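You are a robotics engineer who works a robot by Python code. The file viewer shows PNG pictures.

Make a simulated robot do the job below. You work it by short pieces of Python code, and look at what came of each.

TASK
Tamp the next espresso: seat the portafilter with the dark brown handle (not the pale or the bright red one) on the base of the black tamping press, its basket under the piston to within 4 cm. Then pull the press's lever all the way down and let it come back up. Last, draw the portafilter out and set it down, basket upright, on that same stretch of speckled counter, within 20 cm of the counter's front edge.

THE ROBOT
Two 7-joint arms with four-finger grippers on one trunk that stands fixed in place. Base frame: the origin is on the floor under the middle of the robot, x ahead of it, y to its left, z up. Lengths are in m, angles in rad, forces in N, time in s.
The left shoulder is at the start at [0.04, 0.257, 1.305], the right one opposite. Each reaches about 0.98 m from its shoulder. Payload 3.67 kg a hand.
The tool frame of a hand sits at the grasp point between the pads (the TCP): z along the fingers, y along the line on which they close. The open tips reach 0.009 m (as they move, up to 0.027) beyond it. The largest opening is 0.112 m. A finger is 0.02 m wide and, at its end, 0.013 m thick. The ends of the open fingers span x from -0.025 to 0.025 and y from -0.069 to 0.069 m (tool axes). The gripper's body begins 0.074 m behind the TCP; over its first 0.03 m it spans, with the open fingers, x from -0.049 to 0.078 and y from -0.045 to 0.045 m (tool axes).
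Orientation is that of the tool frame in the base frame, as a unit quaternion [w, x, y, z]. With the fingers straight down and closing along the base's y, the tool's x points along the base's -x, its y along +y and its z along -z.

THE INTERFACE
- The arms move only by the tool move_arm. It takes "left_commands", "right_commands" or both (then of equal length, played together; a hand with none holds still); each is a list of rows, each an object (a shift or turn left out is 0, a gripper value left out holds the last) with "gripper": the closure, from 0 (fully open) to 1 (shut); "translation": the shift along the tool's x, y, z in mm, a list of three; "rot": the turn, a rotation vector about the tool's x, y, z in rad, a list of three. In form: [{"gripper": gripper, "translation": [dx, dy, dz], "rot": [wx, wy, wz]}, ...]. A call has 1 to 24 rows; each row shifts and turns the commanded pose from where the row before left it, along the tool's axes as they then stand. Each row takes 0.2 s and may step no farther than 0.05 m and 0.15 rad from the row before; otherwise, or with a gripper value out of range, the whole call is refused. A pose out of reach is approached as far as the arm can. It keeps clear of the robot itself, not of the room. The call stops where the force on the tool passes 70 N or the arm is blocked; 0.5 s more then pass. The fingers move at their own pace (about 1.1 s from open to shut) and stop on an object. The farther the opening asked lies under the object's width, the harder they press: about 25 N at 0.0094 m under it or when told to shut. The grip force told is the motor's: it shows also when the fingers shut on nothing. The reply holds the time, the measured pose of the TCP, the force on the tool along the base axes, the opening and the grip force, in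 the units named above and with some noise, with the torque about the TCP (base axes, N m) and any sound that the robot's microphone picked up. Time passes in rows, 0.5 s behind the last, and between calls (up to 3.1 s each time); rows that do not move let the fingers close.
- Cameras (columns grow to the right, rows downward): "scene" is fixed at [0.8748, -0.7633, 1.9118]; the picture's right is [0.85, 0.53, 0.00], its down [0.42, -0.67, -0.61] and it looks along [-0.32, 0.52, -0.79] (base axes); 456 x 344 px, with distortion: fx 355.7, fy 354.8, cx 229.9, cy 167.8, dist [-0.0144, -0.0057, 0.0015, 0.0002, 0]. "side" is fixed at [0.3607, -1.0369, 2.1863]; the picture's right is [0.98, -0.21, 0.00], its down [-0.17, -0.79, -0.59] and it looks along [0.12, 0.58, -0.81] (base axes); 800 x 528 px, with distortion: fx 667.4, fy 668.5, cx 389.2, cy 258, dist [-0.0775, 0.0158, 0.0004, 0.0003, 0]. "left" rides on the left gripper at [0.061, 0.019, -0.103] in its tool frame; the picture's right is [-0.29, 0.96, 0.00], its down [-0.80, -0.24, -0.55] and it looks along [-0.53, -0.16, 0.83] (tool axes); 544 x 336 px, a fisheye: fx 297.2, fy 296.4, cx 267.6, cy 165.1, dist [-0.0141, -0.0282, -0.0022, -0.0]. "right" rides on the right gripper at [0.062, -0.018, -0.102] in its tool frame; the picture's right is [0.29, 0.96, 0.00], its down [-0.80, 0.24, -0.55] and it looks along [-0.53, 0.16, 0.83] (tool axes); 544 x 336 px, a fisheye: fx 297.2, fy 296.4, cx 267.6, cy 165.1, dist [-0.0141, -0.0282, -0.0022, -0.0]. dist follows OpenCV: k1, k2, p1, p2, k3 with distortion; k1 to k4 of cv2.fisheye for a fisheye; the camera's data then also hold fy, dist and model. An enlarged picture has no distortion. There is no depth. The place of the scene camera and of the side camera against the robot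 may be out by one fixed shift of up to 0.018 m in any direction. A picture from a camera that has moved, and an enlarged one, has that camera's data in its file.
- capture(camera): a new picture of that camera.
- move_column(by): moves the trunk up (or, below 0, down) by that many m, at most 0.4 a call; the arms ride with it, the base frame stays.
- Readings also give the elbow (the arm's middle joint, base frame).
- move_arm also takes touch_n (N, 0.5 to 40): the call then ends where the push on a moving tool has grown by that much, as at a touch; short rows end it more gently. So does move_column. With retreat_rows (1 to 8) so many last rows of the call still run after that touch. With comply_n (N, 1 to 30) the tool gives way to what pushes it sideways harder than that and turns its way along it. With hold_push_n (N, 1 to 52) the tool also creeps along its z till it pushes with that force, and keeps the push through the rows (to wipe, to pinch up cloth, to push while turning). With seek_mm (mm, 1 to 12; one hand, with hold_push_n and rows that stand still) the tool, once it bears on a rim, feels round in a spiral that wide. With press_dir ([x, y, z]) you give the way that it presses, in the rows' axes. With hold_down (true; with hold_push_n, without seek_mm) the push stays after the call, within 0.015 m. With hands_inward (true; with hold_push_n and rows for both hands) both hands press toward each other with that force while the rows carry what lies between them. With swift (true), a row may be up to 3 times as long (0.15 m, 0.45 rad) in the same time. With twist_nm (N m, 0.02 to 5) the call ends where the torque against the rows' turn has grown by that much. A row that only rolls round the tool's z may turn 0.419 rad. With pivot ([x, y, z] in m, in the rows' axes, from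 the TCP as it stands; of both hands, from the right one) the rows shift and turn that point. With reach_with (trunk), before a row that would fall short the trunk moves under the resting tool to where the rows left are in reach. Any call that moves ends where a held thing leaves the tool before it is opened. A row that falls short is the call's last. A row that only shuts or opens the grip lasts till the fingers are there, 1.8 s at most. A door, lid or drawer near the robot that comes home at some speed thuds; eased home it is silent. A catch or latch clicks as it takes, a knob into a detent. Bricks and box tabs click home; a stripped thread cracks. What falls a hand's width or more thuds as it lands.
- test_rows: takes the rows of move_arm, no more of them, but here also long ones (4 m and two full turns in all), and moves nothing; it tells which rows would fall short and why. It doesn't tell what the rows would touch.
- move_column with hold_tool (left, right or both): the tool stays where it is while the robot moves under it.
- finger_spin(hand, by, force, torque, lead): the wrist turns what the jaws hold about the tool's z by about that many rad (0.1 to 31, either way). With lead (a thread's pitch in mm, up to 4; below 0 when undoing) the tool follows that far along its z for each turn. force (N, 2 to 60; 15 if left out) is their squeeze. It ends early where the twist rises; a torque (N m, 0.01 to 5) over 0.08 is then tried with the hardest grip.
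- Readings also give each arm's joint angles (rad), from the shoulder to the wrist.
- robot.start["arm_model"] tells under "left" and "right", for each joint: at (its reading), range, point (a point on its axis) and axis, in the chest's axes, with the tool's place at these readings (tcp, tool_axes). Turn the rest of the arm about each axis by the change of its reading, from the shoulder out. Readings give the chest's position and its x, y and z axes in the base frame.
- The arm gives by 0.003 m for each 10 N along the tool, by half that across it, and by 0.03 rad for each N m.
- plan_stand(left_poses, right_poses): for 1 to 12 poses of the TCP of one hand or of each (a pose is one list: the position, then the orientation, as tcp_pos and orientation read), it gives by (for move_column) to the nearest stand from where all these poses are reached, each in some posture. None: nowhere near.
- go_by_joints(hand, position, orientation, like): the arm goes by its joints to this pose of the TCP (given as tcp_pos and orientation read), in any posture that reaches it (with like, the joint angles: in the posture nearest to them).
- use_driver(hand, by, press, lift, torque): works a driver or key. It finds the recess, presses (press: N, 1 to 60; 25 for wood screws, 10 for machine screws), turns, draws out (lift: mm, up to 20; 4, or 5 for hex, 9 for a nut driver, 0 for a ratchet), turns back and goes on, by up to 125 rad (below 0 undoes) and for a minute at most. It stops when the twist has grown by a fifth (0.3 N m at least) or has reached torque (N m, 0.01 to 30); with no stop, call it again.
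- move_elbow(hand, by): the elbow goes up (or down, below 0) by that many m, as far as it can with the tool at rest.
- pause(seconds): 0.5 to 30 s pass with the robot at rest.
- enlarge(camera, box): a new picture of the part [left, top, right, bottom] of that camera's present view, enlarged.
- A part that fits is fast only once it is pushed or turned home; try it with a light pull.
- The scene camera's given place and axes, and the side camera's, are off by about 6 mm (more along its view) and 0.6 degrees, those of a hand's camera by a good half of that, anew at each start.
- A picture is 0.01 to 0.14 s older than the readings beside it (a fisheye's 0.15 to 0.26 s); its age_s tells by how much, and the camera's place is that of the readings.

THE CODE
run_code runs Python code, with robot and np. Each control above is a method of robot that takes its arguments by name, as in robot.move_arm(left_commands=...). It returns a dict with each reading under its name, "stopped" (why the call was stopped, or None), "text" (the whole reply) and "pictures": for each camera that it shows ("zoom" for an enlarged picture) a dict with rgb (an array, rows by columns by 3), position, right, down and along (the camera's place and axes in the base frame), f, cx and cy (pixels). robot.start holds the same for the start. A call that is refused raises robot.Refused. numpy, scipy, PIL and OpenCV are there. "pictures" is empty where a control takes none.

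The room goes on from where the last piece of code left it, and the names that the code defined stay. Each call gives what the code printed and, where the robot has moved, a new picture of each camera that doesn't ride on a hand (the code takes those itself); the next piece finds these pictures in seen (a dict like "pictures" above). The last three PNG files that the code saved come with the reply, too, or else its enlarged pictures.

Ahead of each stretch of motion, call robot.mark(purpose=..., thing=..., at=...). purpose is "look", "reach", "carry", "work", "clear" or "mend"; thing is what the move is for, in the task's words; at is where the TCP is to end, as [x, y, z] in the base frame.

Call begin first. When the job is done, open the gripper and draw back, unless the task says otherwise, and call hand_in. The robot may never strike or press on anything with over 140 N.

Request:
begin()

```text
The code runs in /workdir/runs/start0.
time: 0.0
left_tcp_pos: [0.3476, 0.0567, 1.3218]
left_orientation: [-0.001, 0.0, 1.0, 0.0]
left_force: [-0.3, -0.1, -0.4]
left_moment: [-0.03, 0.0, 0.02]
left_width: 0.1118
left_gripper_force: 0.0
left_joint angles: [2.538, 0.635, -1.859, 2.091, 2.386, -1.506, 1.312]
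left_elbow: [0.2182, 0.4406, 1.5476]
right_tcp_pos: [0.3594, -0.3602, 1.329]
right_orientation: [0.0, 0.001, 1.0, 0.001]
right_force: [-0.7, 0.3, 0.1]
right_moment: [0.0, 0.0, -0.02]
right_width: 0.1118
right_gripper_force: 0.0
right_joint angles: [0.243, 1.963, 0.305, 2.157, -0.93, 1.778, -2.471]
right_elbow: [0.0345, -0.5787, 1.4508]
trunk travel left (down, up): [-0.425, 0.089]
chest position: [0.0028, -0.0033, 1.3033]
chest axes: [[1.0, -0.0002, -0.003], [0.0002, 1.0, 0.0012], [0.003, -0.0012, 1.0]]
at 0 s; pictures: scene, side
```

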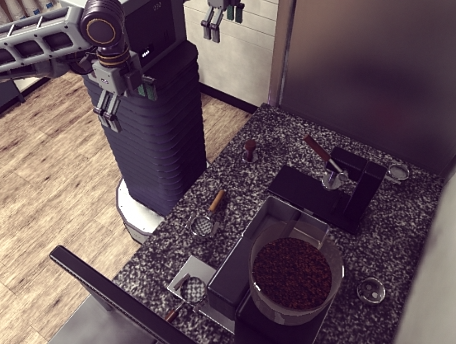

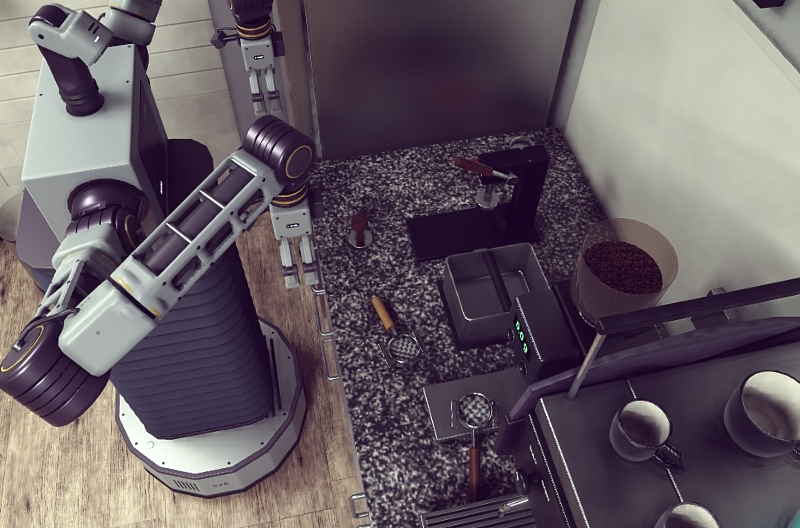

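```python
from PIL import Image
import json
print(robot.start.keys())
for k,v in robot.start['pictures'].items():
    print(k,{a:b for a,b in v.items() if a!='rgb'})
print(robot.start['arm_model'])
r=robot.capture(camera='left'); Image.fromarray(r['pictures']['left']['rgb']).save('l.png'); L0=r['pictures']['left']
r=robot.capture(camera='right'); Image.fromarray(r['pictures']['right']['rgb']).save('r.png'); R0=r['pictures']['right']
print({a:b for a,b in R0.items() if a!='rgb'})
r=robot.enlarge(camera='side',box=[330,110,630,310]); Image.fromarray(r['pictures']['zoom']['rgb']).save('z.png')
print({a:b for a,b in r['pictures']['zoom'].items() if a!='rgb'}, r['pictures']['zoom']['rgb'].shape)
```

```text
dict_keys(['stopped', 'text', 'time', 'left_tcp_pos', 'left_orientation', 'left_force', 'left_moment', 'left_width', 'left_gripper_force', 'left_joint angles', 'left_elbow', 'right_tcp_pos', 'right_orientation', 'right_force', 'right_moment', 'right_width', 'right_gripper_force', 'right_joint angles', 'right_elbow', 'trunk travel left (down, up)', 'chest position', 'chest axes', 'pictures', 'arm_model'])
scene {'position': array([ 0.8748, -0.7633,  1.9118]), 'right': array([0.8472, 0.5313, 0.    ]), 'down': array([ 0.4207, -0.6709, -0.6107]), 'along': array([-0.3244,  0.5174, -0.7918]), 'f': 355.7, 'cx': 229.9, 'cy': 167.8, 'fy': 354.8, 'dist': array([-0.0144, -0.0057,  0.0015,  0.0002,  0.    ]), 'model': 'radial', 'age_s': 0.13}
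right {'position': array([ 0.2968, -0.3773,  1.4326]), 'right': array([-2.866e-01,  9.580e-01,  6.000e-04]), 'down': array([0.7966, 0.2379, 0.5557]), 'along': array([ 0.5323,  0.1598, -0.8313]), 'f': 297.2, 'cx': 267.6, 'cy': 165.1, 'fy': 296.4, 'dist': array([-0.0141, -0.0282, -0.0022, -0.    ]), 'model': 'fisheye', 'age_s': 0.227}
left {'position': array([0.2858, 0.0755, 1.426 ]), 'right': array([2.873e-01, 9.579e-01, 8.000e-04]), 'down': array([ 0.7981, -0.2398,  0.5529]), 'along': array([ 0.5298, -0.1581, -0.8332]), 'f': 297.2, 'cx': 267.6, 'cy': 165.1, 'fy': 296.4, 'dist': array([-0.0141, -0.0282, -0.0022, -0.    ]), 'model': 'fisheye', 'age_s': 0.22}
side {'position': array([ 0.3607, -1.0369,  2.1863]), 'right': array([ 0.9777, -0.2101,  0.    ]), 'down': array([-0.1691, -0.787 , -0.5933]), 'along': array([ 0.1246,  0.58  , -0.805 ]), 'f': 667.4, 'cx': 389.2, 'cy': 258.0, 'fy': 668.5, 'dist': array([-0.0775,  0.0158,  0.0004,  0.0003,  0.    ]), 'model': 'radial', 'age_s': 0.136}
{'left': {'at': [2.53771, 0.63478, -1.85912, 2.09003, 2.38499, -1.50622, 1.31231], 'range': [[-1.15192, 2.96706], [-0.40143, 2.56563], [-2.56563, 2.56563], [0.03491, 2.51327], [-2.86234, 2.86234], [-2.00713, 2.00713], [-3.00197, 3.00197]], 'point': [[0.0362, 0.1826, 0.0008], [0.0362, 0.2581, 0.0007], [0.0842, 0.3207, 0.0707], [0.2141, 0.4418, 0.2439], [0.2687, 0.3228, 0.2597], [0.3384, 0.0607, 0.2432], [0.3387, 0.0606, 0.1882]], 'axis': [[0.0, -1.0, 0.0012], [-0.8248, 0.0007, 0.5654], [-0.4553, -0.5938, -0.6635], [0.6955, 0.2281, -0.6814], [-0.2567, 0.9646, 0.0609], [-0.9664, -0.2569, -0.0051], [-0.0059, 0.0022, 1.0]], 'slides': [False, False, False, False, False, False, False], 'tcp': [0.3397, 0.0602, 0.0217], 'tool_axes': [[-1.0, -0.0013, -0.0059], [-0.0013, 1.0, -0.0022], [0.0059, -0.0022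, -1.0]]}, 'right': {'at': [0.24225, 1.96402, 0.30596, 2.1567, -0.93061, 1.77919, -2.47156], 'range': [[-1.15192, 2.96706], [-0.40143, 2.56563], [-2.56563, 2.56563], [0.03491, 2.51327], [-2.86234, 2.86234], [-2.00713, 2.00713], [-3.00197, 3.00197]], 'point': [[0.0362, -0.1796, 0.0012], [0.0362, -0.255, 0.0013], [0.0264, -0.3524, 0.0406], [0.0312, -0.5758, 0.1485], [0.142, -0.521, 0.1946], [0.35, -0.356, 0.2521], [0.3504, -0.3561, 0.1971]], 'axis': [[0.0, -1.0, 0.0012], [-0.9701, -0.0003, -0.2427], [-0.093, -0.9233, 0.3728], [-0.506, 0.3663, 0.7809], [0.7659, 0.6072, 0.2115], [-0.6204, 0.7843, -0.0049], [0.0067, -0.001, -1.0]], 'slides': [False, False, False, False, False, False, False], 'tcp': [0.3515, -0.3562, 0.0306], 'tool_axes': [[-1.0, 0.0009, -0.0067], [0.0009, 1.0, -0.001], [0.0067, -0.001, -1.0]]}}
{'position': array([ 0.2968, -0.3773,  1.4326]), 'right': array([-2.866e-01,  9.580e-01,  6.000e-04]), 'down': array([0.7966, 0.2379, 0.5557]), 'along': array([ 0.5323,  0.1598, -0.8313]), 'f': 297.2, 'cx': 267.6, 'cy': 165.1, 'fy': 296.4, 'dist': array([-0.0141, -0.0282, -0.0022, -0.    ]), 'model': 'fisheye', 'age_s': 0.227}
{'position': array([ 0.3607, -1.0369,  2.1863]), 'right': array([ 0.9777, -0.2101,  0.    ]), 'down': array([-0.1691, -0.787 , -0.5933]), 'along': array([ 0.1246,  0.58  , -0.805 ]), 'f': 1731.9, 'cx': 160.2, 'cy': 388.7, 'age_s': 0.136} (525, 800, 3)
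at 0 s; pictures: l.png, r.png, z.png
```

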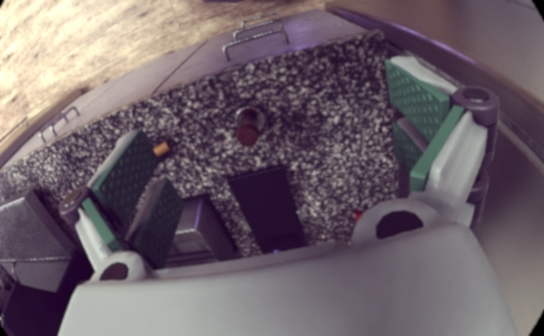

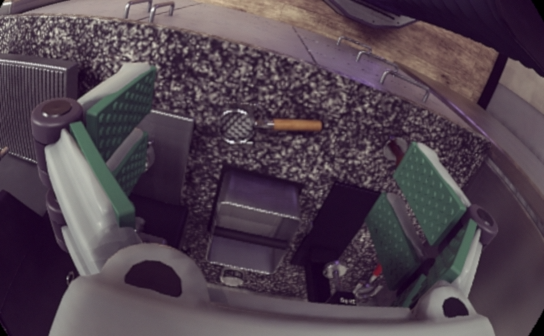

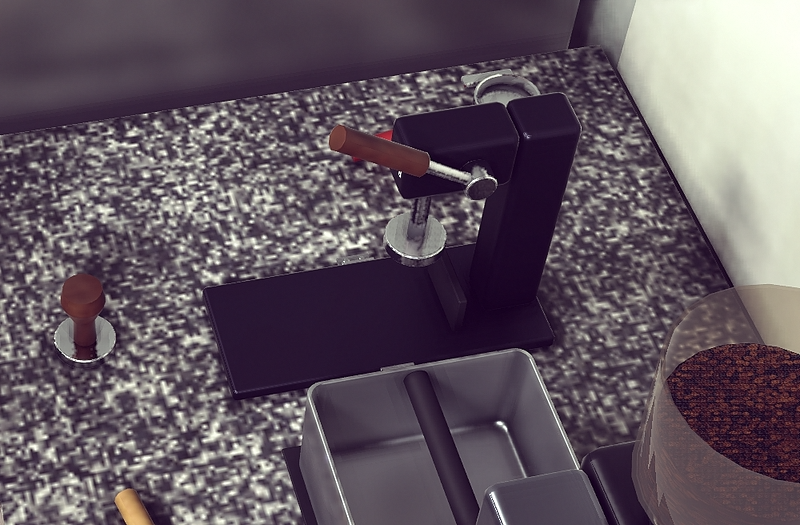

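```python
Z={}
def zoom(name,cam,box):
    r=robot.enlarge(camera=cam,box=box); p=r['pictures']['zoom']; Z[name]=p
    Image.fromarray(p['rgb']).save(name+'.png'); print(name,p['rgb'].shape,p['f'],p['cx'],p['cy']); return p
zoom('s_pf','side',[390,360,590,528])
zoom('c_pf','scene',[130,240,260,344])
zoom('c_press','scene',[250,120,420,250])
```

```text
s_pf (525, 800, 3) 2028.4 87.7 -310.0
c_pf (347, 456, 3) 1177.3 344.0 -239.7
c_press (347, 456, 3) 942.5 -51.9 127.9
at 0 s; pictures: s_pf.png, c_pf.png, c_press.png
```

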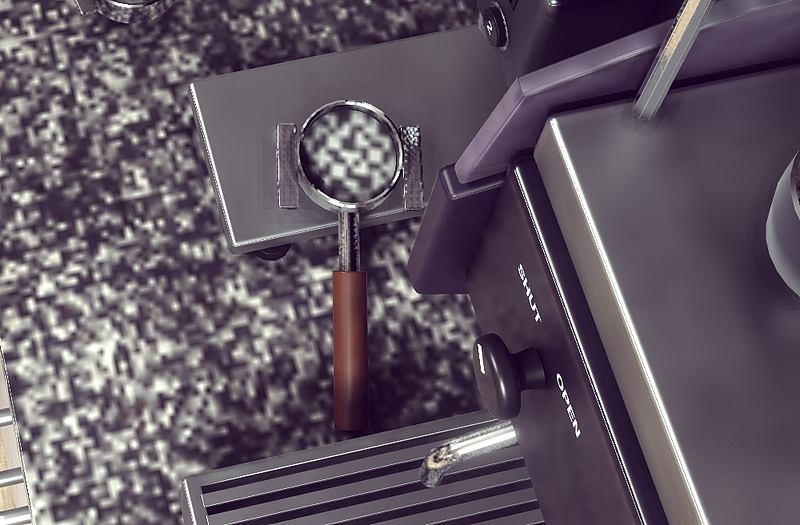

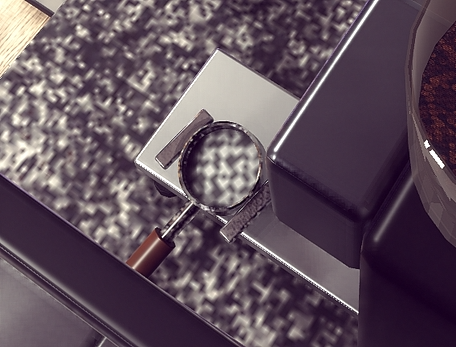

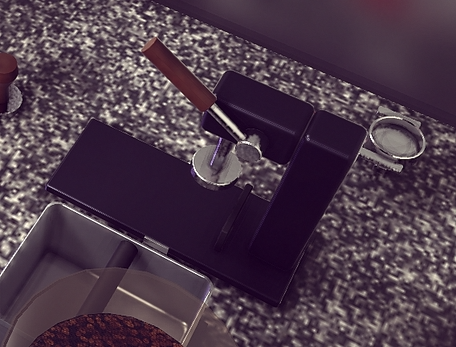

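```python
import cv2
from scipy.spatial.transform import Rotation as Rot
np.set_printoptions(precision=4,suppress=True)
def ray(p,u,v):
    fx=p['f']; fy=p.get('fy',fx)
    K=np.array([[fx,0,p['cx']],[0,fy,p['cy']],[0,0,1.]])
    m=p.get('model',None)
    pt=np.array([[[u,v]]],float)
    if m=='fisheye': x,y=cv2.fisheye.undistortPoints(pt,K,np.array(p['dist'],float))[0,0]
    elif m=='radial': x,y=cv2.undistortPoints(pt,K,np.array(p['dist'],float))[0,0]
    else: x,y=(u-p['cx'])/fx,(v-p['cy'])/fy
    d=x*np.array(p['right'])+y*np.array(p['down'])+np.array(p['along'])
    return np.array(p['position']),d/np.linalg.norm(d)
def proj(p,X):
    X=np.atleast_2d(X).astype(float)
    R=np.array([p['right'],p['down'],p['along']]); c=(X-np.array(p['position']))@R.T
    fx=p['f']; fy=p.get('fy',fx)
    K=np.array([[fx,0,p['cx']],[0,fy,p['cy']],[0,0,1.]])
    m=p.get('model',None)
    if m=='fisheye': return cv2.fisheye.projectPoints(c[:,None,:],np.zeros(3),np.zeros(3),K,np.array(p['dist'],float))[0][:,0]
    if m=='radial': return cv2.projectPoints(c,np.zeros(3),np.zeros(3),K,np.array(p['dist'],float))[0][:,0]
    return np.c_[c[:,0]/c[:,2]*fx+p['cx'],c[:,1]/c[:,2]*fy+p['cy']]
def tri(*obs):
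    A=np.zeros((3,3));b=np.zeros(3);rs=[]
    for p,u,v in obs:
        o,d=ray(p,u,v);M=np.eye(3)-np.outer(d,d);A+=M;b+=M@o;rs.append((o,M))
    X=np.linalg.solve(A,b)
    return X,np.array([np.linalg.norm(M@(X-o)) for o,M in rs])
def onz(p,u,v,z):
    o,d=ray(p,u,v);return o+d*(z-o[2])/d[2]
zoom('s_press','side',[330,110,630,310])
print('basket',tri((Z['s_pf'],350,154),(Z['c_pf'],222,166)))
print('handle start',tri((Z['s_pf'],350,272),(Z['c_pf'],163,238)))
print('plate corner1',tri((Z['s_pf'],190,82),(Z['c_pf'],218,48)))
print('plate corner2',tri((Z['s_pf'],233,247),(Z['c_pf'],136,160)))
print('lever tip',tri((Z['s_press'],338,137),(Z['c_press'],150,46)))
print('lever grip start',tri((Z['s_press'],425,165),(Z['c_press'],209,104)))
print('lever hub',tri((Z['s_press'],482,187),(Z['c_press'],248,152)))
print('piston',tri((Z['s_press'],415,236),(Z['c_press'],217,163)))
print('base fl',tri((Z['s_press'],205,289),(Z['c_press'],93,118)))
print('base fr',tri((Z['s_press'],234,392),(Z['c_press'],47,186)))
print('base br',tri((Z['s_press'],553,338),(Z['c_press'],281,300)))
print('red basket',tri((Z['s_press'],506,92),(Z['c_press'],397,137)))
zoom('s_lever','side',[440,130,573,218])
zoom('c_lever','scene',[295,128,375,190])
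zoom('s_mid','side',[320,190,540,380])
```

```text
s_press (525, 800, 3) 1731.9 160.2 388.7
basket (array([ 0.6302, -0.5554,  0.9862]), array([0.0058, 0.0058]))
handle start (array([ 0.6152, -0.6178,  0.953 ]), array([0.0056, 0.0056]))
plate corner1 (array([ 0.5521, -0.4609,  0.9319]), array([0.0064, 0.0064]))
plate corner2 (array([ 0.5515, -0.577 ,  0.9287]), array([0.0066, 0.0066]))
lever tip (array([ 0.7034, -0.1088,  1.2027]), array([0.0054, 0.0054]))
lever grip start (array([ 0.7784, -0.1145,  1.1623]), array([0.0069, 0.0069]))
lever hub (array([ 0.8323, -0.1173,  1.1244]), array([0.0051, 0.0051]))
piston (array([ 0.8021, -0.0665,  1.0177]), array([0.0079, 0.0079]))
base fl (array([ 0.6245, -0.0043,  0.9151]), array([0.0081, 0.0081]))
base fr (array([ 0.6233, -0.1283,  0.9104]), array([0.0059, 0.0059]))
base br (array([ 0.9332, -0.1234,  0.9047]), array([0.0081, 0.0081]))
red basket (array([0.9746, 0.1506, 0.9513]), array([0.0043, 0.0043]))
s_lever (525, 800, 3) 3935.4 -296.7 760.2
c_lever (347, 456, 3) 1977.7 -357.8 222.8
s_mid (525, 800, 3) 1836.5 286.7 187.6
at 0 s; pictures: s_lever.png, c_lever.png, s_mid.png
```

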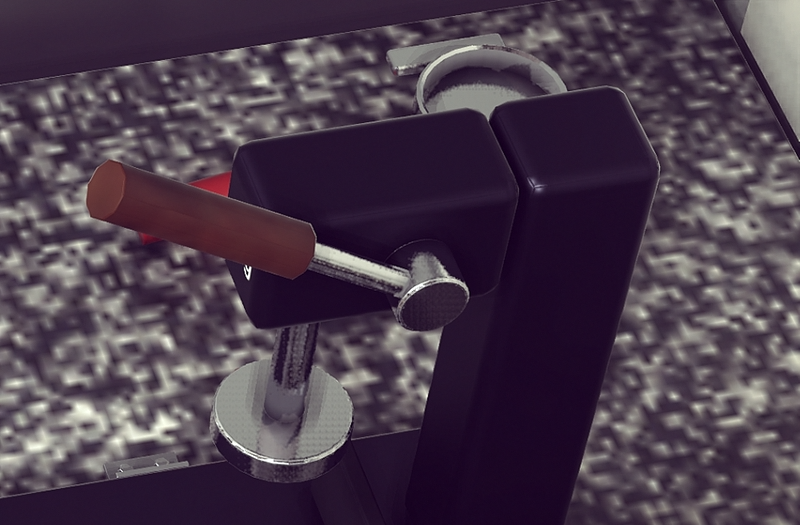

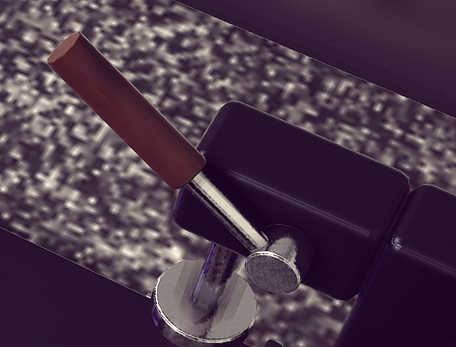

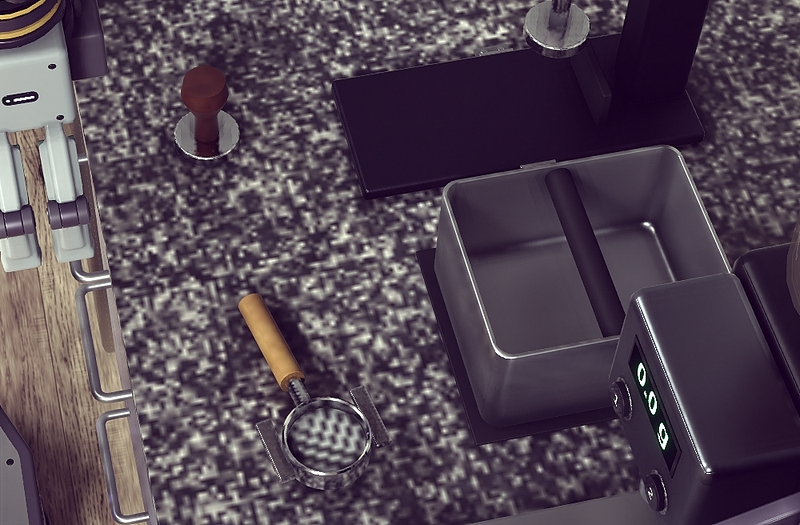

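```python
zoom('r_a','right',[120,70,340,210])
zoom('r_b','right',[250,120,450,320])
zoom('l_a','left',[170,60,400,260])
```

```text
r_a (544, 544, 3) 656.4 374.1 337.5
r_b (544, 544, 3) 610.9 40.0 111.9
l_a (544, 544, 3) 629.5 225.5 285.2
at 0 s; pictures: r_a.png, r_b.png, l_a.png
```

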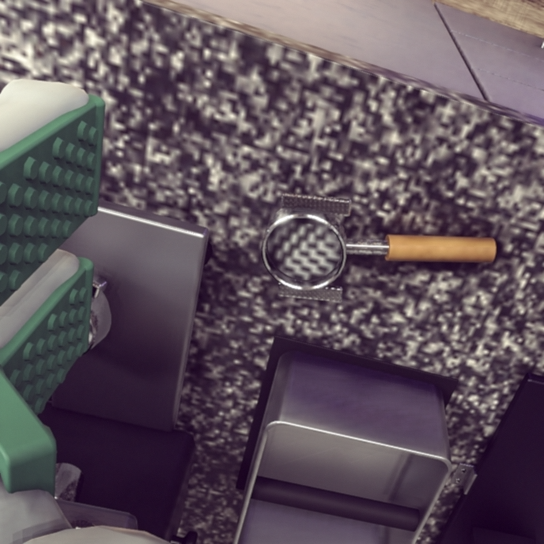

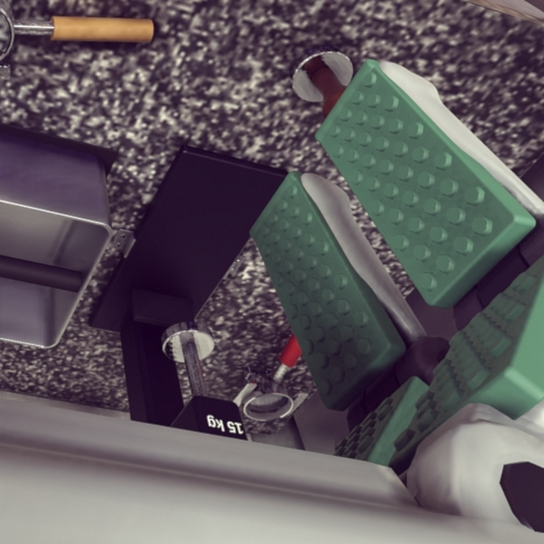

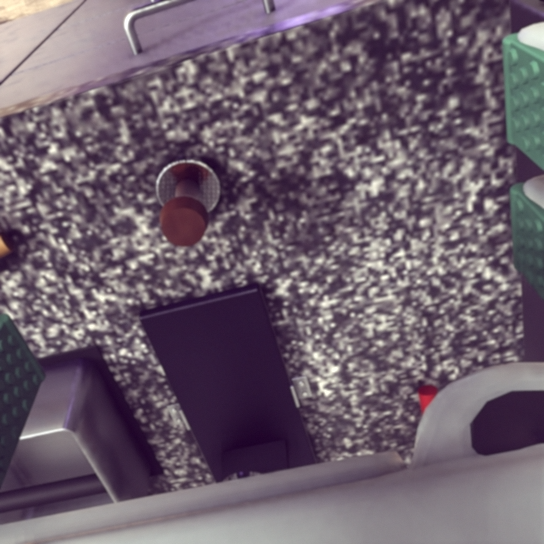

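```python
zoom('c_mid','scene',[175,130,305,250])
zoom('s_pf2','side',[410,375,543,463])
zoom('s_pf3','side',[410,430,543,518])
```

```text
c_mid (347, 456, 3) 1024.9 198.7 109.2
s_pf2 (525, 800, 3) 3901.4 -115.6 -684.6
s_pf3 (525, 800, 3) 3853.5 -111.0 -996.7
at 0 s; pictures: c_mid.png, s_pf2.png, s_pf3.png
```

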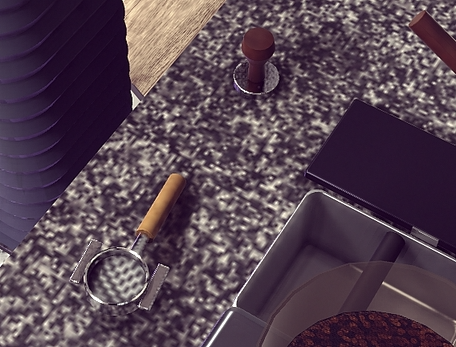

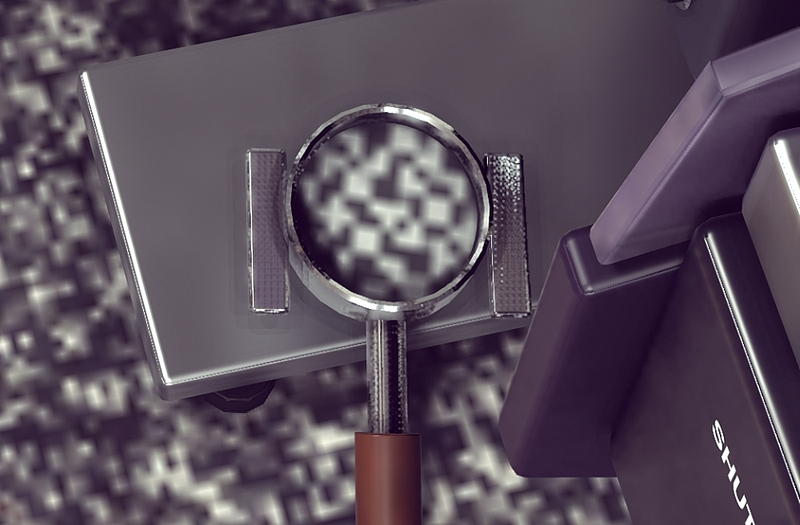

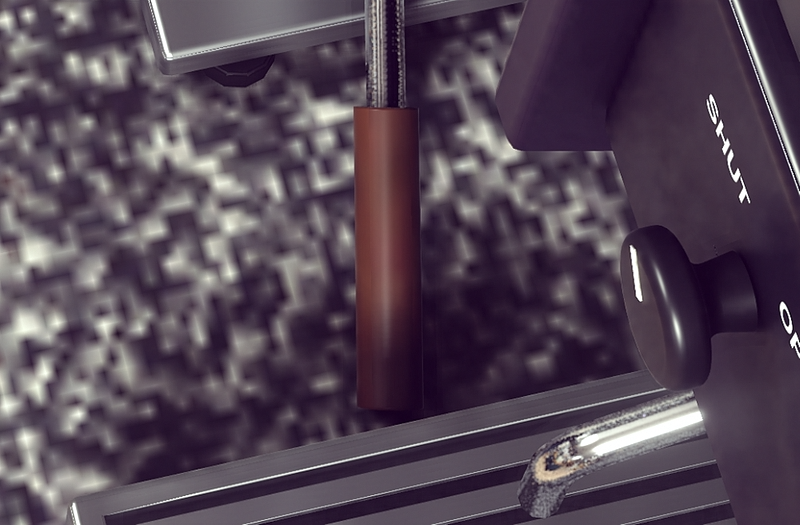

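```python
from scipy.optimize import least_squares
camof={'s':'side','c':'scene','r':'right','l':'left'}
OBS={
'pale_tip':[('s_mid',248,299),('c_mid',177,177),('r_a',496,250),('r_b',153,30)],
'pale_start':[('s_mid',291,381),('c_mid',146,233),('r_a',387,248),('r_b',52,28)],
'pale_basket':[('s_mid',327,437),('c_mid',116,276),('r_a',303,250)],
'tamp_top':[('s_mid',205,84),('c_mid',258,38),('l_a',183,224)],
'tamp_base':[('s_mid',207,134),('c_mid',256,76),('l_a',188,189),('r_b',322,76)],
'base_fl':[('s_mid',333,82),('c_mid',355,98),('l_a',262,288)],
'base_fr':[('s_mid',362,192),('c_mid',305,173),('l_a',141,316),('r_b',183,149)],
'scale1':[('s_pf2',82,74),('c_pf',218,48),('r_a',207,231)],
'scale2':[('s_pf2',164,386),('c_pf',136,160)],
'piston':[('s_lever',282,411),('c_lever',204,297),('r_b',188,345)],
'knock_fl':[('s_mid',446,184),('c_mid',310,191),('r_a',449,460),('r_b',110,227)],
'red_basket':[('s_lever',490,88),('c_press',397,137),('r_b',268,405)],
'lever_tip':[('s_lever',106,190),('c_lever',65,47)],
'lever_start':[('s_lever',303,250),('c_lever',189,171)],
'hub':[('s_lever',433,304),('c_lever',272,272)],
'basket':[('s_pf2',388,208),('c_pf',222,166)],
'hstart':[('s_pf2',388,440),('c_pf',163,238)],
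'skidL_a':[('s_pf2',266,151),('c_pf',208,113)],
'skidL_b':[('s_pf2',269,310),('c_pf',161,161)],
'skidR_b':[('s_pf2',511,313),('c_pf',226,237)],
}
def corrected(p,dp,dr):
    q=dict(p);R=Rot.from_rotvec(dr).as_matrix()
    q['position']=np.array(p['position'])+dp
    for k in('right','down','along'):q[k]=R@np.array(p[k])
    return q
def grp(n): return n.split('_')[0]
def bundle(OBS):
    groups=sorted({grp(n) for o in OBS.values() for n,_,_ in o}); names=list(OBS)
    X0=np.array([tri(*[(Z[n],u,v) for n,u,v in OBS[k]])[0] for k in names])
    ng=len(groups)
    def unpack(x):
        sh=x[:3]; C={}
        for i,g in enumerate(groups):
            dp=x[3+6*i:6+6*i].copy(); dr=x[6+6*i:9+6*i]
            C[g]=(dp+(sh if g in('s','c') else 0),dr)
        return C,x[3+6*ng:].reshape(-1,3)
    def res(x):
        C,X=unpack(x); r=list(x[:3]/0.008)
        for i,g in enumerate(groups):
            fixed=g in('s','c')
            r+=list(x[3+6*i:6+6*i]/(0.004 if fixed else 0.002))+list(x[6+6*i:9+6*i]/(0.007 if fixed else 0.004))
        cache={}
        for k,Xk in zip(names,X):
            for n,u,v in OBS[k]:
                if n not in cache: cache[n]=corrected(Z[n],*C[grp(n)])
                q=cache[n]; d=np.linalg.norm(Xk-q['position'])
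                r+=list((proj(q,Xk)[0]-[u,v])/q['f']*d/0.0012)
        return np.array(r)
    s=least_squares(res,np.r_[np.zeros(3+6*ng),X0.ravel()],loss='soft_l1',x_scale=0.01)
    C,X=unpack(s.x)
    return C,dict(zip(names,X)),s
C,P,s=bundle(OBS)
print(s.cost)
for g in C: print(g,C[g])
for k in P: print(k,P[k],[ (n,np.round(proj(corrected(Z[n],*C[grp(n)]),P[k])[0]-[u,v],1).tolist()) for n,u,v in OBS[k]])
def cz(n): return corrected(Z[n],*C[grp(n)])
```

```text
19.96688399366422
c (array([ 0.0038,  0.0127, -0.0062]), array([-0.0017, -0.0039,  0.0029]))
l (array([0.0012, 0.0002, 0.0006]), array([-0.0004, -0.0026, -0.0002]))
r (array([-0.0015, -0.0006, -0.0004]), array([0.0002, 0.001 , 0.0025]))
s (array([ 0.0032,  0.0152, -0.0014]), array([ 0.0047,  0.002 , -0.0041]))
pale_tip [ 0.507  -0.2032  0.9145] [('s_mid', [0.3, 0.0]), ('c_mid', [0.6, -1.0]), ('r_a', [-0.7, -0.7]), ('r_b', [-0.2, -0.2])]
pale_start [ 0.5239 -0.2967  0.9329] [('s_mid', [1.8, -1.6]), ('c_mid', [-2.1, 0.8]), ('r_a', [0.4, -0.5]), ('r_b', [0.4, 0.1])]
pale_basket [ 0.5357 -0.3643  0.9547] [('s_mid', [0.2, 0.1]), ('c_mid', [-0.2, 0.0]), ('r_a', [0.2, 0.1])]
tamp_top [ 0.5063 -0.0244  0.9824] [('s_mid', [-1.5, -0.4]), ('c_mid', [-0.4, 1.0]), ('l_a', [0.7, 1.2])]
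tamp_base [ 0.5068 -0.0241  0.9129] [('s_mid', [0.1, -0.2]), ('c_mid', [-0.6, -0.2]), ('l_a', [0.4, -0.6]), ('r_b', [-0.6, 0.5])]
base_fl [0.6287 0.0108 0.9129] [('s_mid', [-0.4, -0.7]), ('c_mid', [0.3, 0.4]), ('l_a', [-0.4, -0.2])]
base_fr [ 0.6283 -0.1163  0.9109] [('s_mid', [3.8, 1.3]), ('c_mid', [0.3, -1.3]), ('l_a', [-0.3, 0.3]), ('r_b', [0.8, -0.9])]
scale1 [ 0.557  -0.4449  0.9247] [('s_pf2', [-1.8, -0.9]), ('c_pf', [0.2, 0.5]), ('r_a', [-0.2, 0.1])]
scale2 [ 0.5568 -0.5611  0.9238] [('s_pf2', [0.0, 0.0]), ('c_pf', [0.0, -0.0])]
piston [ 0.8063 -0.0541  1.0182] [('s_lever', [-0.9, -1.7]), ('c_lever', [-0.3, 1.7]), ('r_b', [0.0, 0.1])]
knock_fl [ 0.6704 -0.1953  1.0107] [('s_mid', [-1.1, 3.5]), ('c_mid', [2.6, -1.6]), ('r_a', [-0.2, 0.7]), ('r_b', [-0.5, -0.4])]
red_basket [0.9787 0.1602 0.9527] [('s_lever', [0.7, 5.3]), ('c_press', [0.1, -0.3]), ('r_b', [0.3, 0.1])]
lever_tip [ 0.7075 -0.0957  1.2024] [('s_lever', [-0.1, -0.5]), ('c_lever', [-0.1, 0.3])]
lever_start [ 0.7828 -0.1003  1.1613] [('s_lever', [-0.4, -2.4]), ('c_lever', [-0.5, 1.5])]
hub [ 0.8369 -0.1029  1.1223] [('s_lever', [-0.0, -0.1]), ('c_lever', [-0.0, 0.1])]
basket [ 0.6353 -0.5397  0.9814] [('s_pf2', [0.5, 0.8]), ('c_pf', [0.1, -0.4])]
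hstart [ 0.62   -0.6022  0.9456] [('s_pf2', [-0.2, -0.3]), ('c_pf', [-0.0, 0.1])]
skidL_a [ 0.6014 -0.5118  0.9826] [('s_pf2', [-0.0, -0.1]), ('c_pf', [-0.0, 0.0])]
skidL_b [ 0.5895 -0.5604  0.9706] [('s_pf2', [-0.5, -0.8]), ('c_pf', [-0.1, 0.4])]
skidR_b [ 0.6665 -0.5791  0.9702] [('s_pf2', [1.1, 1.7]), ('c_pf', [0.1, -0.8])]
at 0 s; pictures: none, as the robot has not moved
```

```python
zoom('r_c','right',[0,30,160,200])
zoom('s_mach','side',[400,330,700,528])
zoom('c_mach','scene',[30,200,230,344])
```

```text
r_c (544, 544, 3) 436.5 710.4 412.7
s_mach (525, 800, 3) 1705.8 -22.5 -183.9
c_mach (347, 456, 3) 803.8 455.7 -57.6
at 0 s; pictures: r_c.png, s_mach.png, c_mach.png
```

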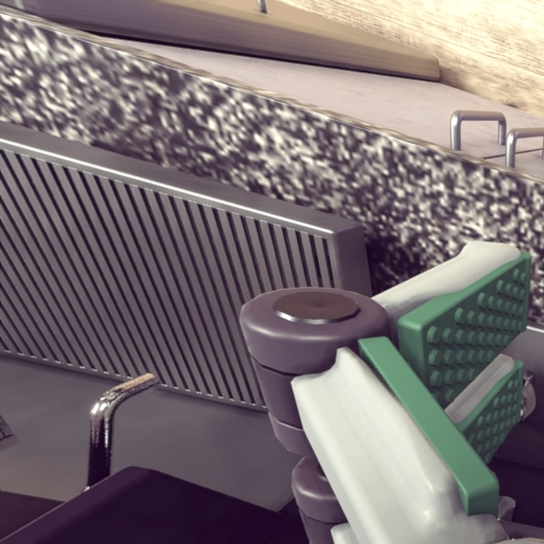

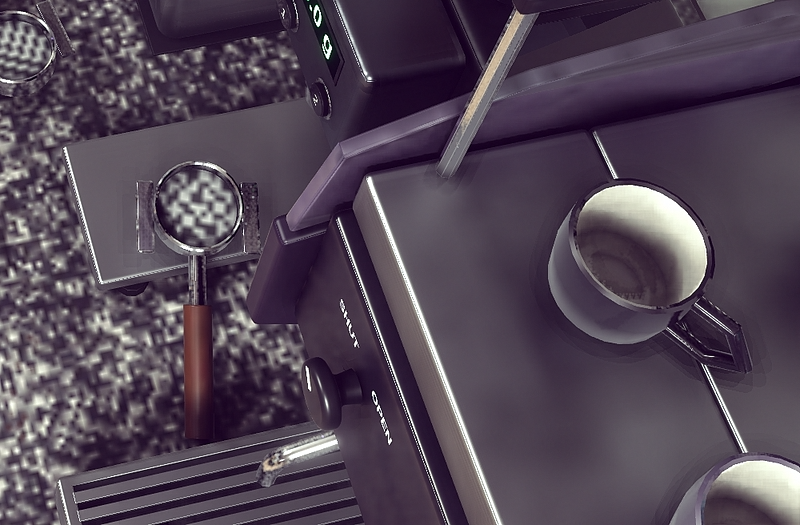

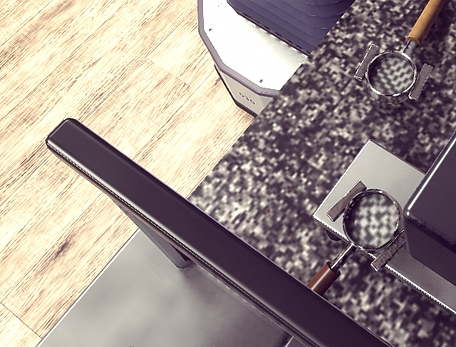

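```python
Z['s_full']=robot.start['pictures']['side']; Z['c_full']=robot.start['pictures']['scene']; Z['r_full']=R0; Z['l_full']=L0
def T(*o): return tri(*[(cz(n),u,v) for n,u,v in o])
print('wand tip',T(('s_mach',264,482),('r_c',153,380)))
print('wand bend',T(('s_mach',272,463),('r_c',100,408)))
print('tray corner',T(('s_mach',58,480),('r_c',333,233)))
print('rail end',T(('s_full',598,322),('c_mach',58,132)))
print('post bottom',T(('s_mach',446,172),('c_mach',183,262)))
print('top corner',T(('s_mach',369,177),('c_mach',138,232)))
print('handle tip z=.912',onz(cz('s_pf3'),390,405,0.913))
for n,u,v in [('r_a',130,0),('r_a',544,125),('l_a',0,115),('l_a',380,2),('r_c',20,20),('r_c',544,185),('s_mid',150,525),('s_mid',80,130),('c_mid',224,0),('c_mid',10,255)]:
    print(n,onz(cz(n),u,v,0.9))
for z in (1.15,1.2,1.25,1.3,1.35):
    print(z,'knob',onz(cz('s_mach'),318,392,z),'panel corner',onz(cz('s_mach'),250,318,z),onz(cz('s_mach'),278,225,z), 'machine front top',onz(cz('s_mach'),338,218,z))
print('grinder front top corner',T(('s_pf',700,470),('c_pf',270,160)))
print('grinder front top corner',T(('s_mach',370,80),('c_pf',270,160)))
```

```text
wand tip (array([ 0.5964, -0.7703,  1.1144]), array([0.0037, 0.0037]))
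wand bend (array([ 0.5969, -0.7695,  1.1538]), array([0.0049, 0.0049]))
tray corner (array([ 0.4876, -0.7074,  0.9758]), array([0.0024, 0.0024]))
rail end (array([ 0.6562, -0.7161,  1.5819]), array([0.0026, 0.0026]))
post bottom (array([ 0.665 , -0.7178,  1.4035]), array([0.0001, 0.0001]))
top corner (array([ 0.6277, -0.7162,  1.4045]), array([0.0038, 0.0038]))
handle tip z=.912 [ 0.5999 -0.6844  0.913 ]
r_a [ 0.4043 -0.5294  0.9   ]
r_a [ 0.3997 -0.2035  0.9   ]
l_a [ 0.4015 -0.1585  0.9   ]
l_a [0.4059 0.1655 0.9   ]
r_c [ 0.4037 -1.0043  0.9   ]
r_c [ 0.4023 -0.5339  0.9   ]
s_mid [ 0.3932 -0.3802  0.9   ]
s_mid [0.3981 0.0147 0.9   ]
c_mid [0.3996 0.0767 0.9   ]
c_mid [ 0.4013 -0.3836  0.9   ]
1.15 knob [ 0.6336 -0.7373  1.15  ] panel corner [ 0.6076 -0.6848  1.15  ] [ 0.6438 -0.6303  1.15  ] machine front top [ 0.683  -0.6341  1.15  ]
1.2 knob [ 0.6206 -0.751   1.2   ] panel corner [ 0.5958 -0.7011  1.2   ] [ 0.6303 -0.6492  1.2   ] machine front top [ 0.6675 -0.6528  1.2   ]
1.25 knob [ 0.6076 -0.7648  1.25  ] panel corner [ 0.584  -0.7173  1.25  ] [ 0.6168 -0.6681  1.25  ] machine front top [ 0.6521 -0.6715  1.25  ]
1.3 knob [ 0.5945 -0.7785  1.3   ] panel corner [ 0.5722 -0.7336  1.3   ] [ 0.6032 -0.6871  1.3   ] machine front top [ 0.6367 -0.6903  1.3   ]
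1.35 knob [ 0.5815 -0.7923  1.35  ] panel corner [ 0.5605 -0.7499  1.35  ] [ 0.5897 -0.706   1.35  ] machine front top [ 0.6213 -0.709   1.35  ]
grinder front top corner (array([ 0.7153, -0.696 ,  1.2108]), array([0.1184, 0.1184]))
grinder front top corner (array([ 0.7167, -0.5726,  1.2083]), array([0.001, 0.001]))
at 0 s; pictures: none, as the robot has not moved
```

```python
zoom('s_grip','side',[180,100,380,300])
zoom('c_grip','scene',[60,0,200,140])
zoom('s_pale','side',[345,288,465,376])
```

```text
s_grip (525, 800, 3) 1734.2 687.1 414.9
c_grip (347, 456, 3) 867.8 473.6 414.8
s_pale (525, 800, 3) 3969.8 305.6 -178.4
at 0 s; pictures: s_grip.png, c_grip.png, s_pale.png
```

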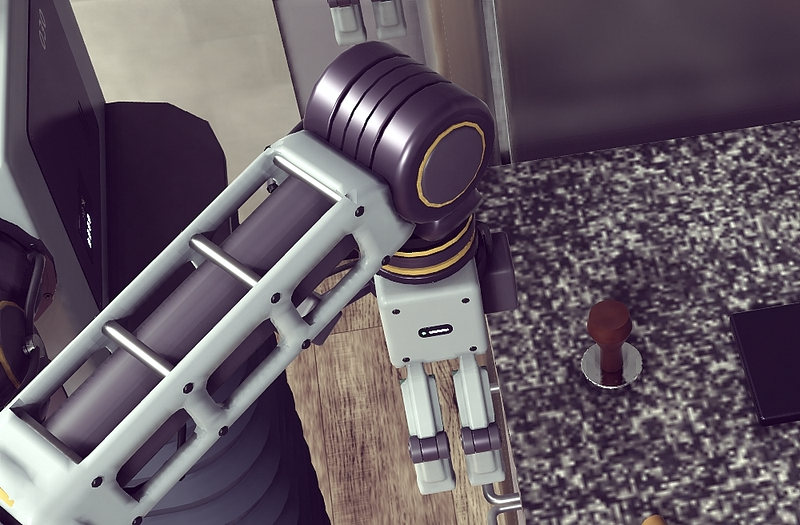

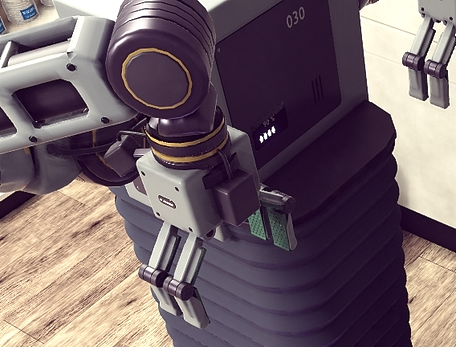

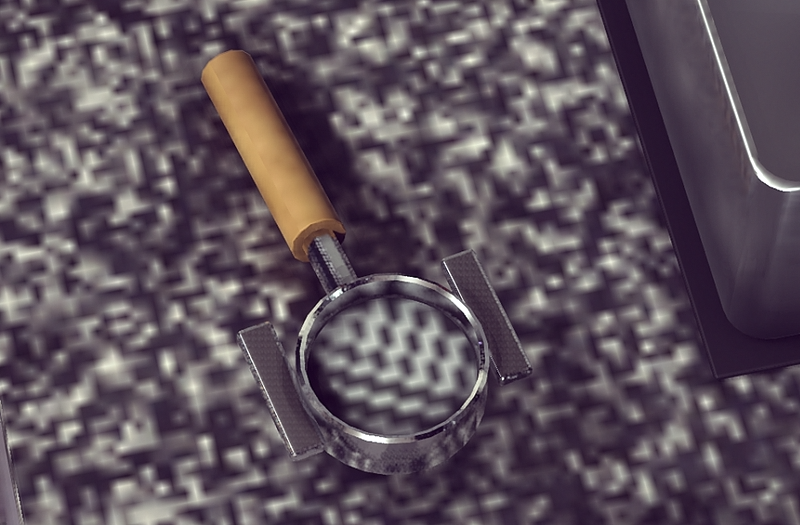

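```python
zoom('c_pale','scene',[175,185,251,243])
zoom('r_pale','right',[210,85,330,165])
zoom('c_pf2','scene',[150,265,226,323])
```

```text
c_pale (347, 456, 3) 2121.4 328.7 -102.9
r_pale (544, 544, 3) 1293.0 260.6 454.5
c_pf2 (347, 456, 3) 2109.3 476.9 -577.8
at 0 s; pictures: c_pale.png, r_pale.png, c_pf2.png
```

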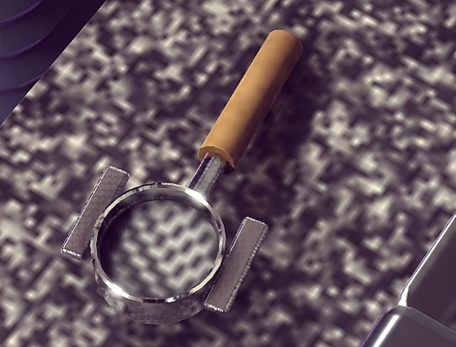

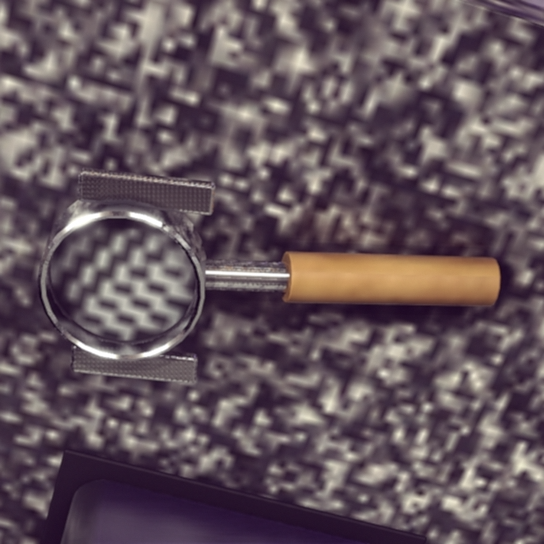

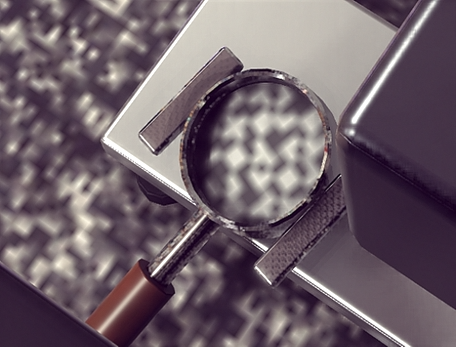

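```python
a=T(('s_pale',238,333),('c_pale',110,166),('r_pale',214,184));b=T(('s_pale',293,456),('c_pale',63,249),('r_pale',80,174))
c=T(('s_pale',472,250),('c_pale',268,225),('r_pale',195,382));d=T(('s_pale',531,372),('c_pale',225,311),('r_pale',74,370))
for q in(a,b,c,d):print(q)
print('rim',T(('s_pale',392,358),('c_pale',158,243),('r_pale',123,285)))
print('hstart',T(('s_pale',320,243),('c_pale',217,159),('r_pale',287,277)))
print('tip',T(('s_pale',226,70),('c_pale',286,43),('r_pale',499,281)))
print('brown')
for q in [T(('s_pf2',248,150),('c_pf2',225,47)),T(('s_pf2',251,311),('c_pf2',139,134)),T(('s_pf2',529,313),('c_pf2',273,283)),T(('s_pf2',388,208),('c_pf2',256,150)),T(('s_pf2',388,452),('c_pf2',155,282))]:print(q)
```

```text
(array([ 0.4864, -0.3383,  0.9478]), array([0.001 , 0.0007, 0.0006]))
(array([ 0.4956, -0.3906,  0.9502]), array([0.0017, 0.0006, 0.0013]))
(array([ 0.5752, -0.323 ,  0.9485]), array([0.0008, 0.0005, 0.001 ]))
(array([ 0.5838, -0.3748,  0.9487]), array([0.0014, 0.0002, 0.0016]))
rim (array([ 0.5361, -0.3636,  0.9548]), array([0.0006, 0.0007, 0.0006]))
hstart (array([ 0.5248, -0.2966,  0.9291]), array([0.001 , 0.0002, 0.0009]))
tip (array([ 0.5084, -0.2031,  0.9093]), array([0.0006, 0.0011, 0.0016]))
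brown
(array([ 0.5959, -0.5104,  0.9817]), array([0.0005, 0.0005]))
(array([ 0.5838, -0.5601,  0.9704]), array([0.0003, 0.0003]))
(array([ 0.6716, -0.5805,  0.9721]), array([0., 0.]))
(array([ 0.635 , -0.5406,  0.9828]), array([0.0006, 0.0006]))
(array([ 0.6202, -0.6026,  0.9376]), array([0.001, 0.001]))
at 0 s; pictures: none, as the robot has not moved
```

```python
zoom('s_lgrip','side',[180,0,340,120])
zoom('r_press','right',[285,215,385,315])
zoom('s_base','side',[440,180,573,268])
```

```text
s_lgrip (525, 800, 3) 2815.6 954.2 1108.2
r_press (544, 544, 3) 1272.4 -62.9 -217.0
s_base (525, 800, 3) 3958.3 -299.7 465.1
at 0 s; pictures: s_lgrip.png, r_press.png, s_base.png
```

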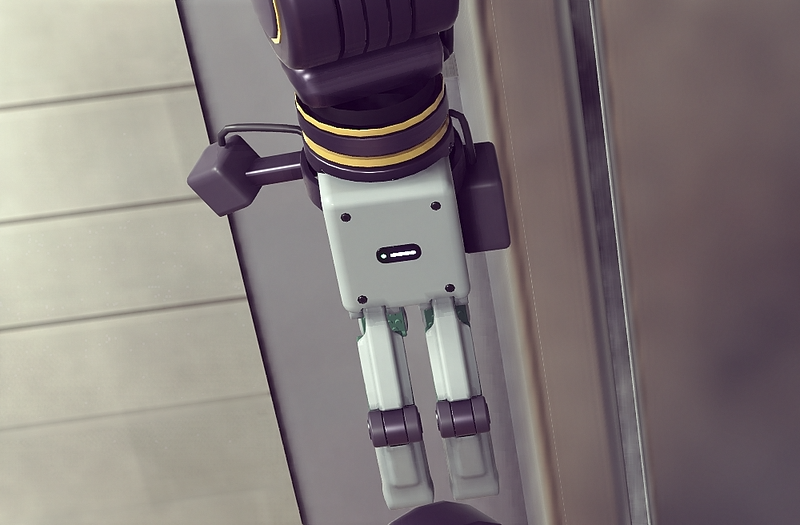

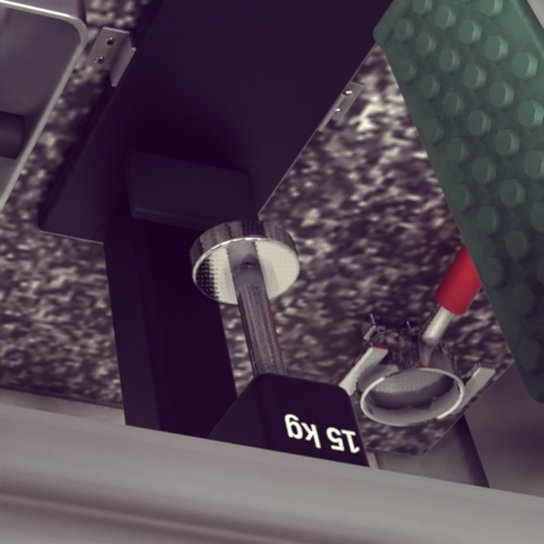

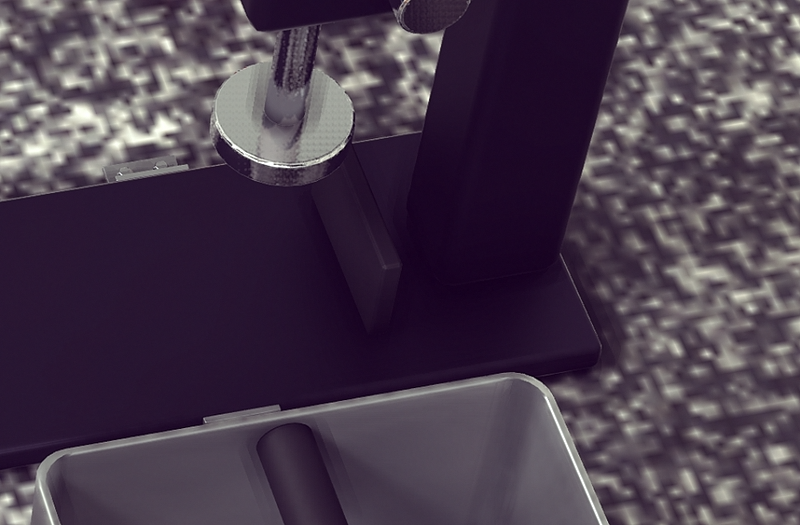

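```python
print('head fbr',T(('s_lever',254,328),('r_press',258,375),('c_lever',172,220)))
print('head ftl',T(('s_lever',236,148),('c_lever',228,100)))
print('head btl',T(('s_lever',482,108),('c_lever',408,172)))
print('stop tfr',T(('s_base',385,268),('r_press',132,213)))
print('stop bfr',T(('s_base',370,335),('r_press',128,152)))
print('stop bfl',onz(cz('r_press'),250,172,0.912))
print('piston',T(('s_lever',282,411),('c_lever',204,297),('r_press',245,270),('s_base',284,114)))
for n,u,v in [('s_lever',215,411),('s_lever',352,411)]: print(onz(cz(n),u,v,1.018))
print('base br',T(('s_base',601,360),('r_press',39,226)))
print('col top', T(('s_lever',612,88),('c_press',366,128)))
# brighten pictures
for n in ('s_base','r_press'):
    im=Z[n]['rgb'].astype(float)/255
    Image.fromarray((np.clip(im**0.5*1.3,0,1)*255).astype(np.uint8)).save(n+'_b.png')
```

```text
head fbr (array([ 0.7793, -0.0777,  1.0968]), array([0.0006, 0.0005, 0.0003]))
head ftl (array([ 0.7796, -0.0339,  1.1479]), array([0.0002, 0.0002]))
head btl (array([ 0.8725, -0.0387,  1.1549]), array([0.0014, 0.0014]))
stop tfr (array([ 0.8422, -0.0973,  0.9654]), array([0.0011, 0.0011]))
stop bfr (array([ 0.8437, -0.0935,  0.9188]), array([0.002, 0.002]))
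stop bfl [ 0.8482 -0.0085  0.912 ]
piston (array([ 0.8064, -0.0549,  1.0189]), array([0.0007, 0.0012, 0.0004, 0.001 ]))
[ 0.7806 -0.0493  1.018 ]
[ 0.8334 -0.061   1.018 ]
base br (array([ 0.9365, -0.1176,  0.9084]), array([0.0031, 0.0031]))
col top (array([ 0.9286, -0.0304,  1.1448]), array([0.0008, 0.0008]))
at 0 s; pictures: s_base_b.png, r_press_b.png
```

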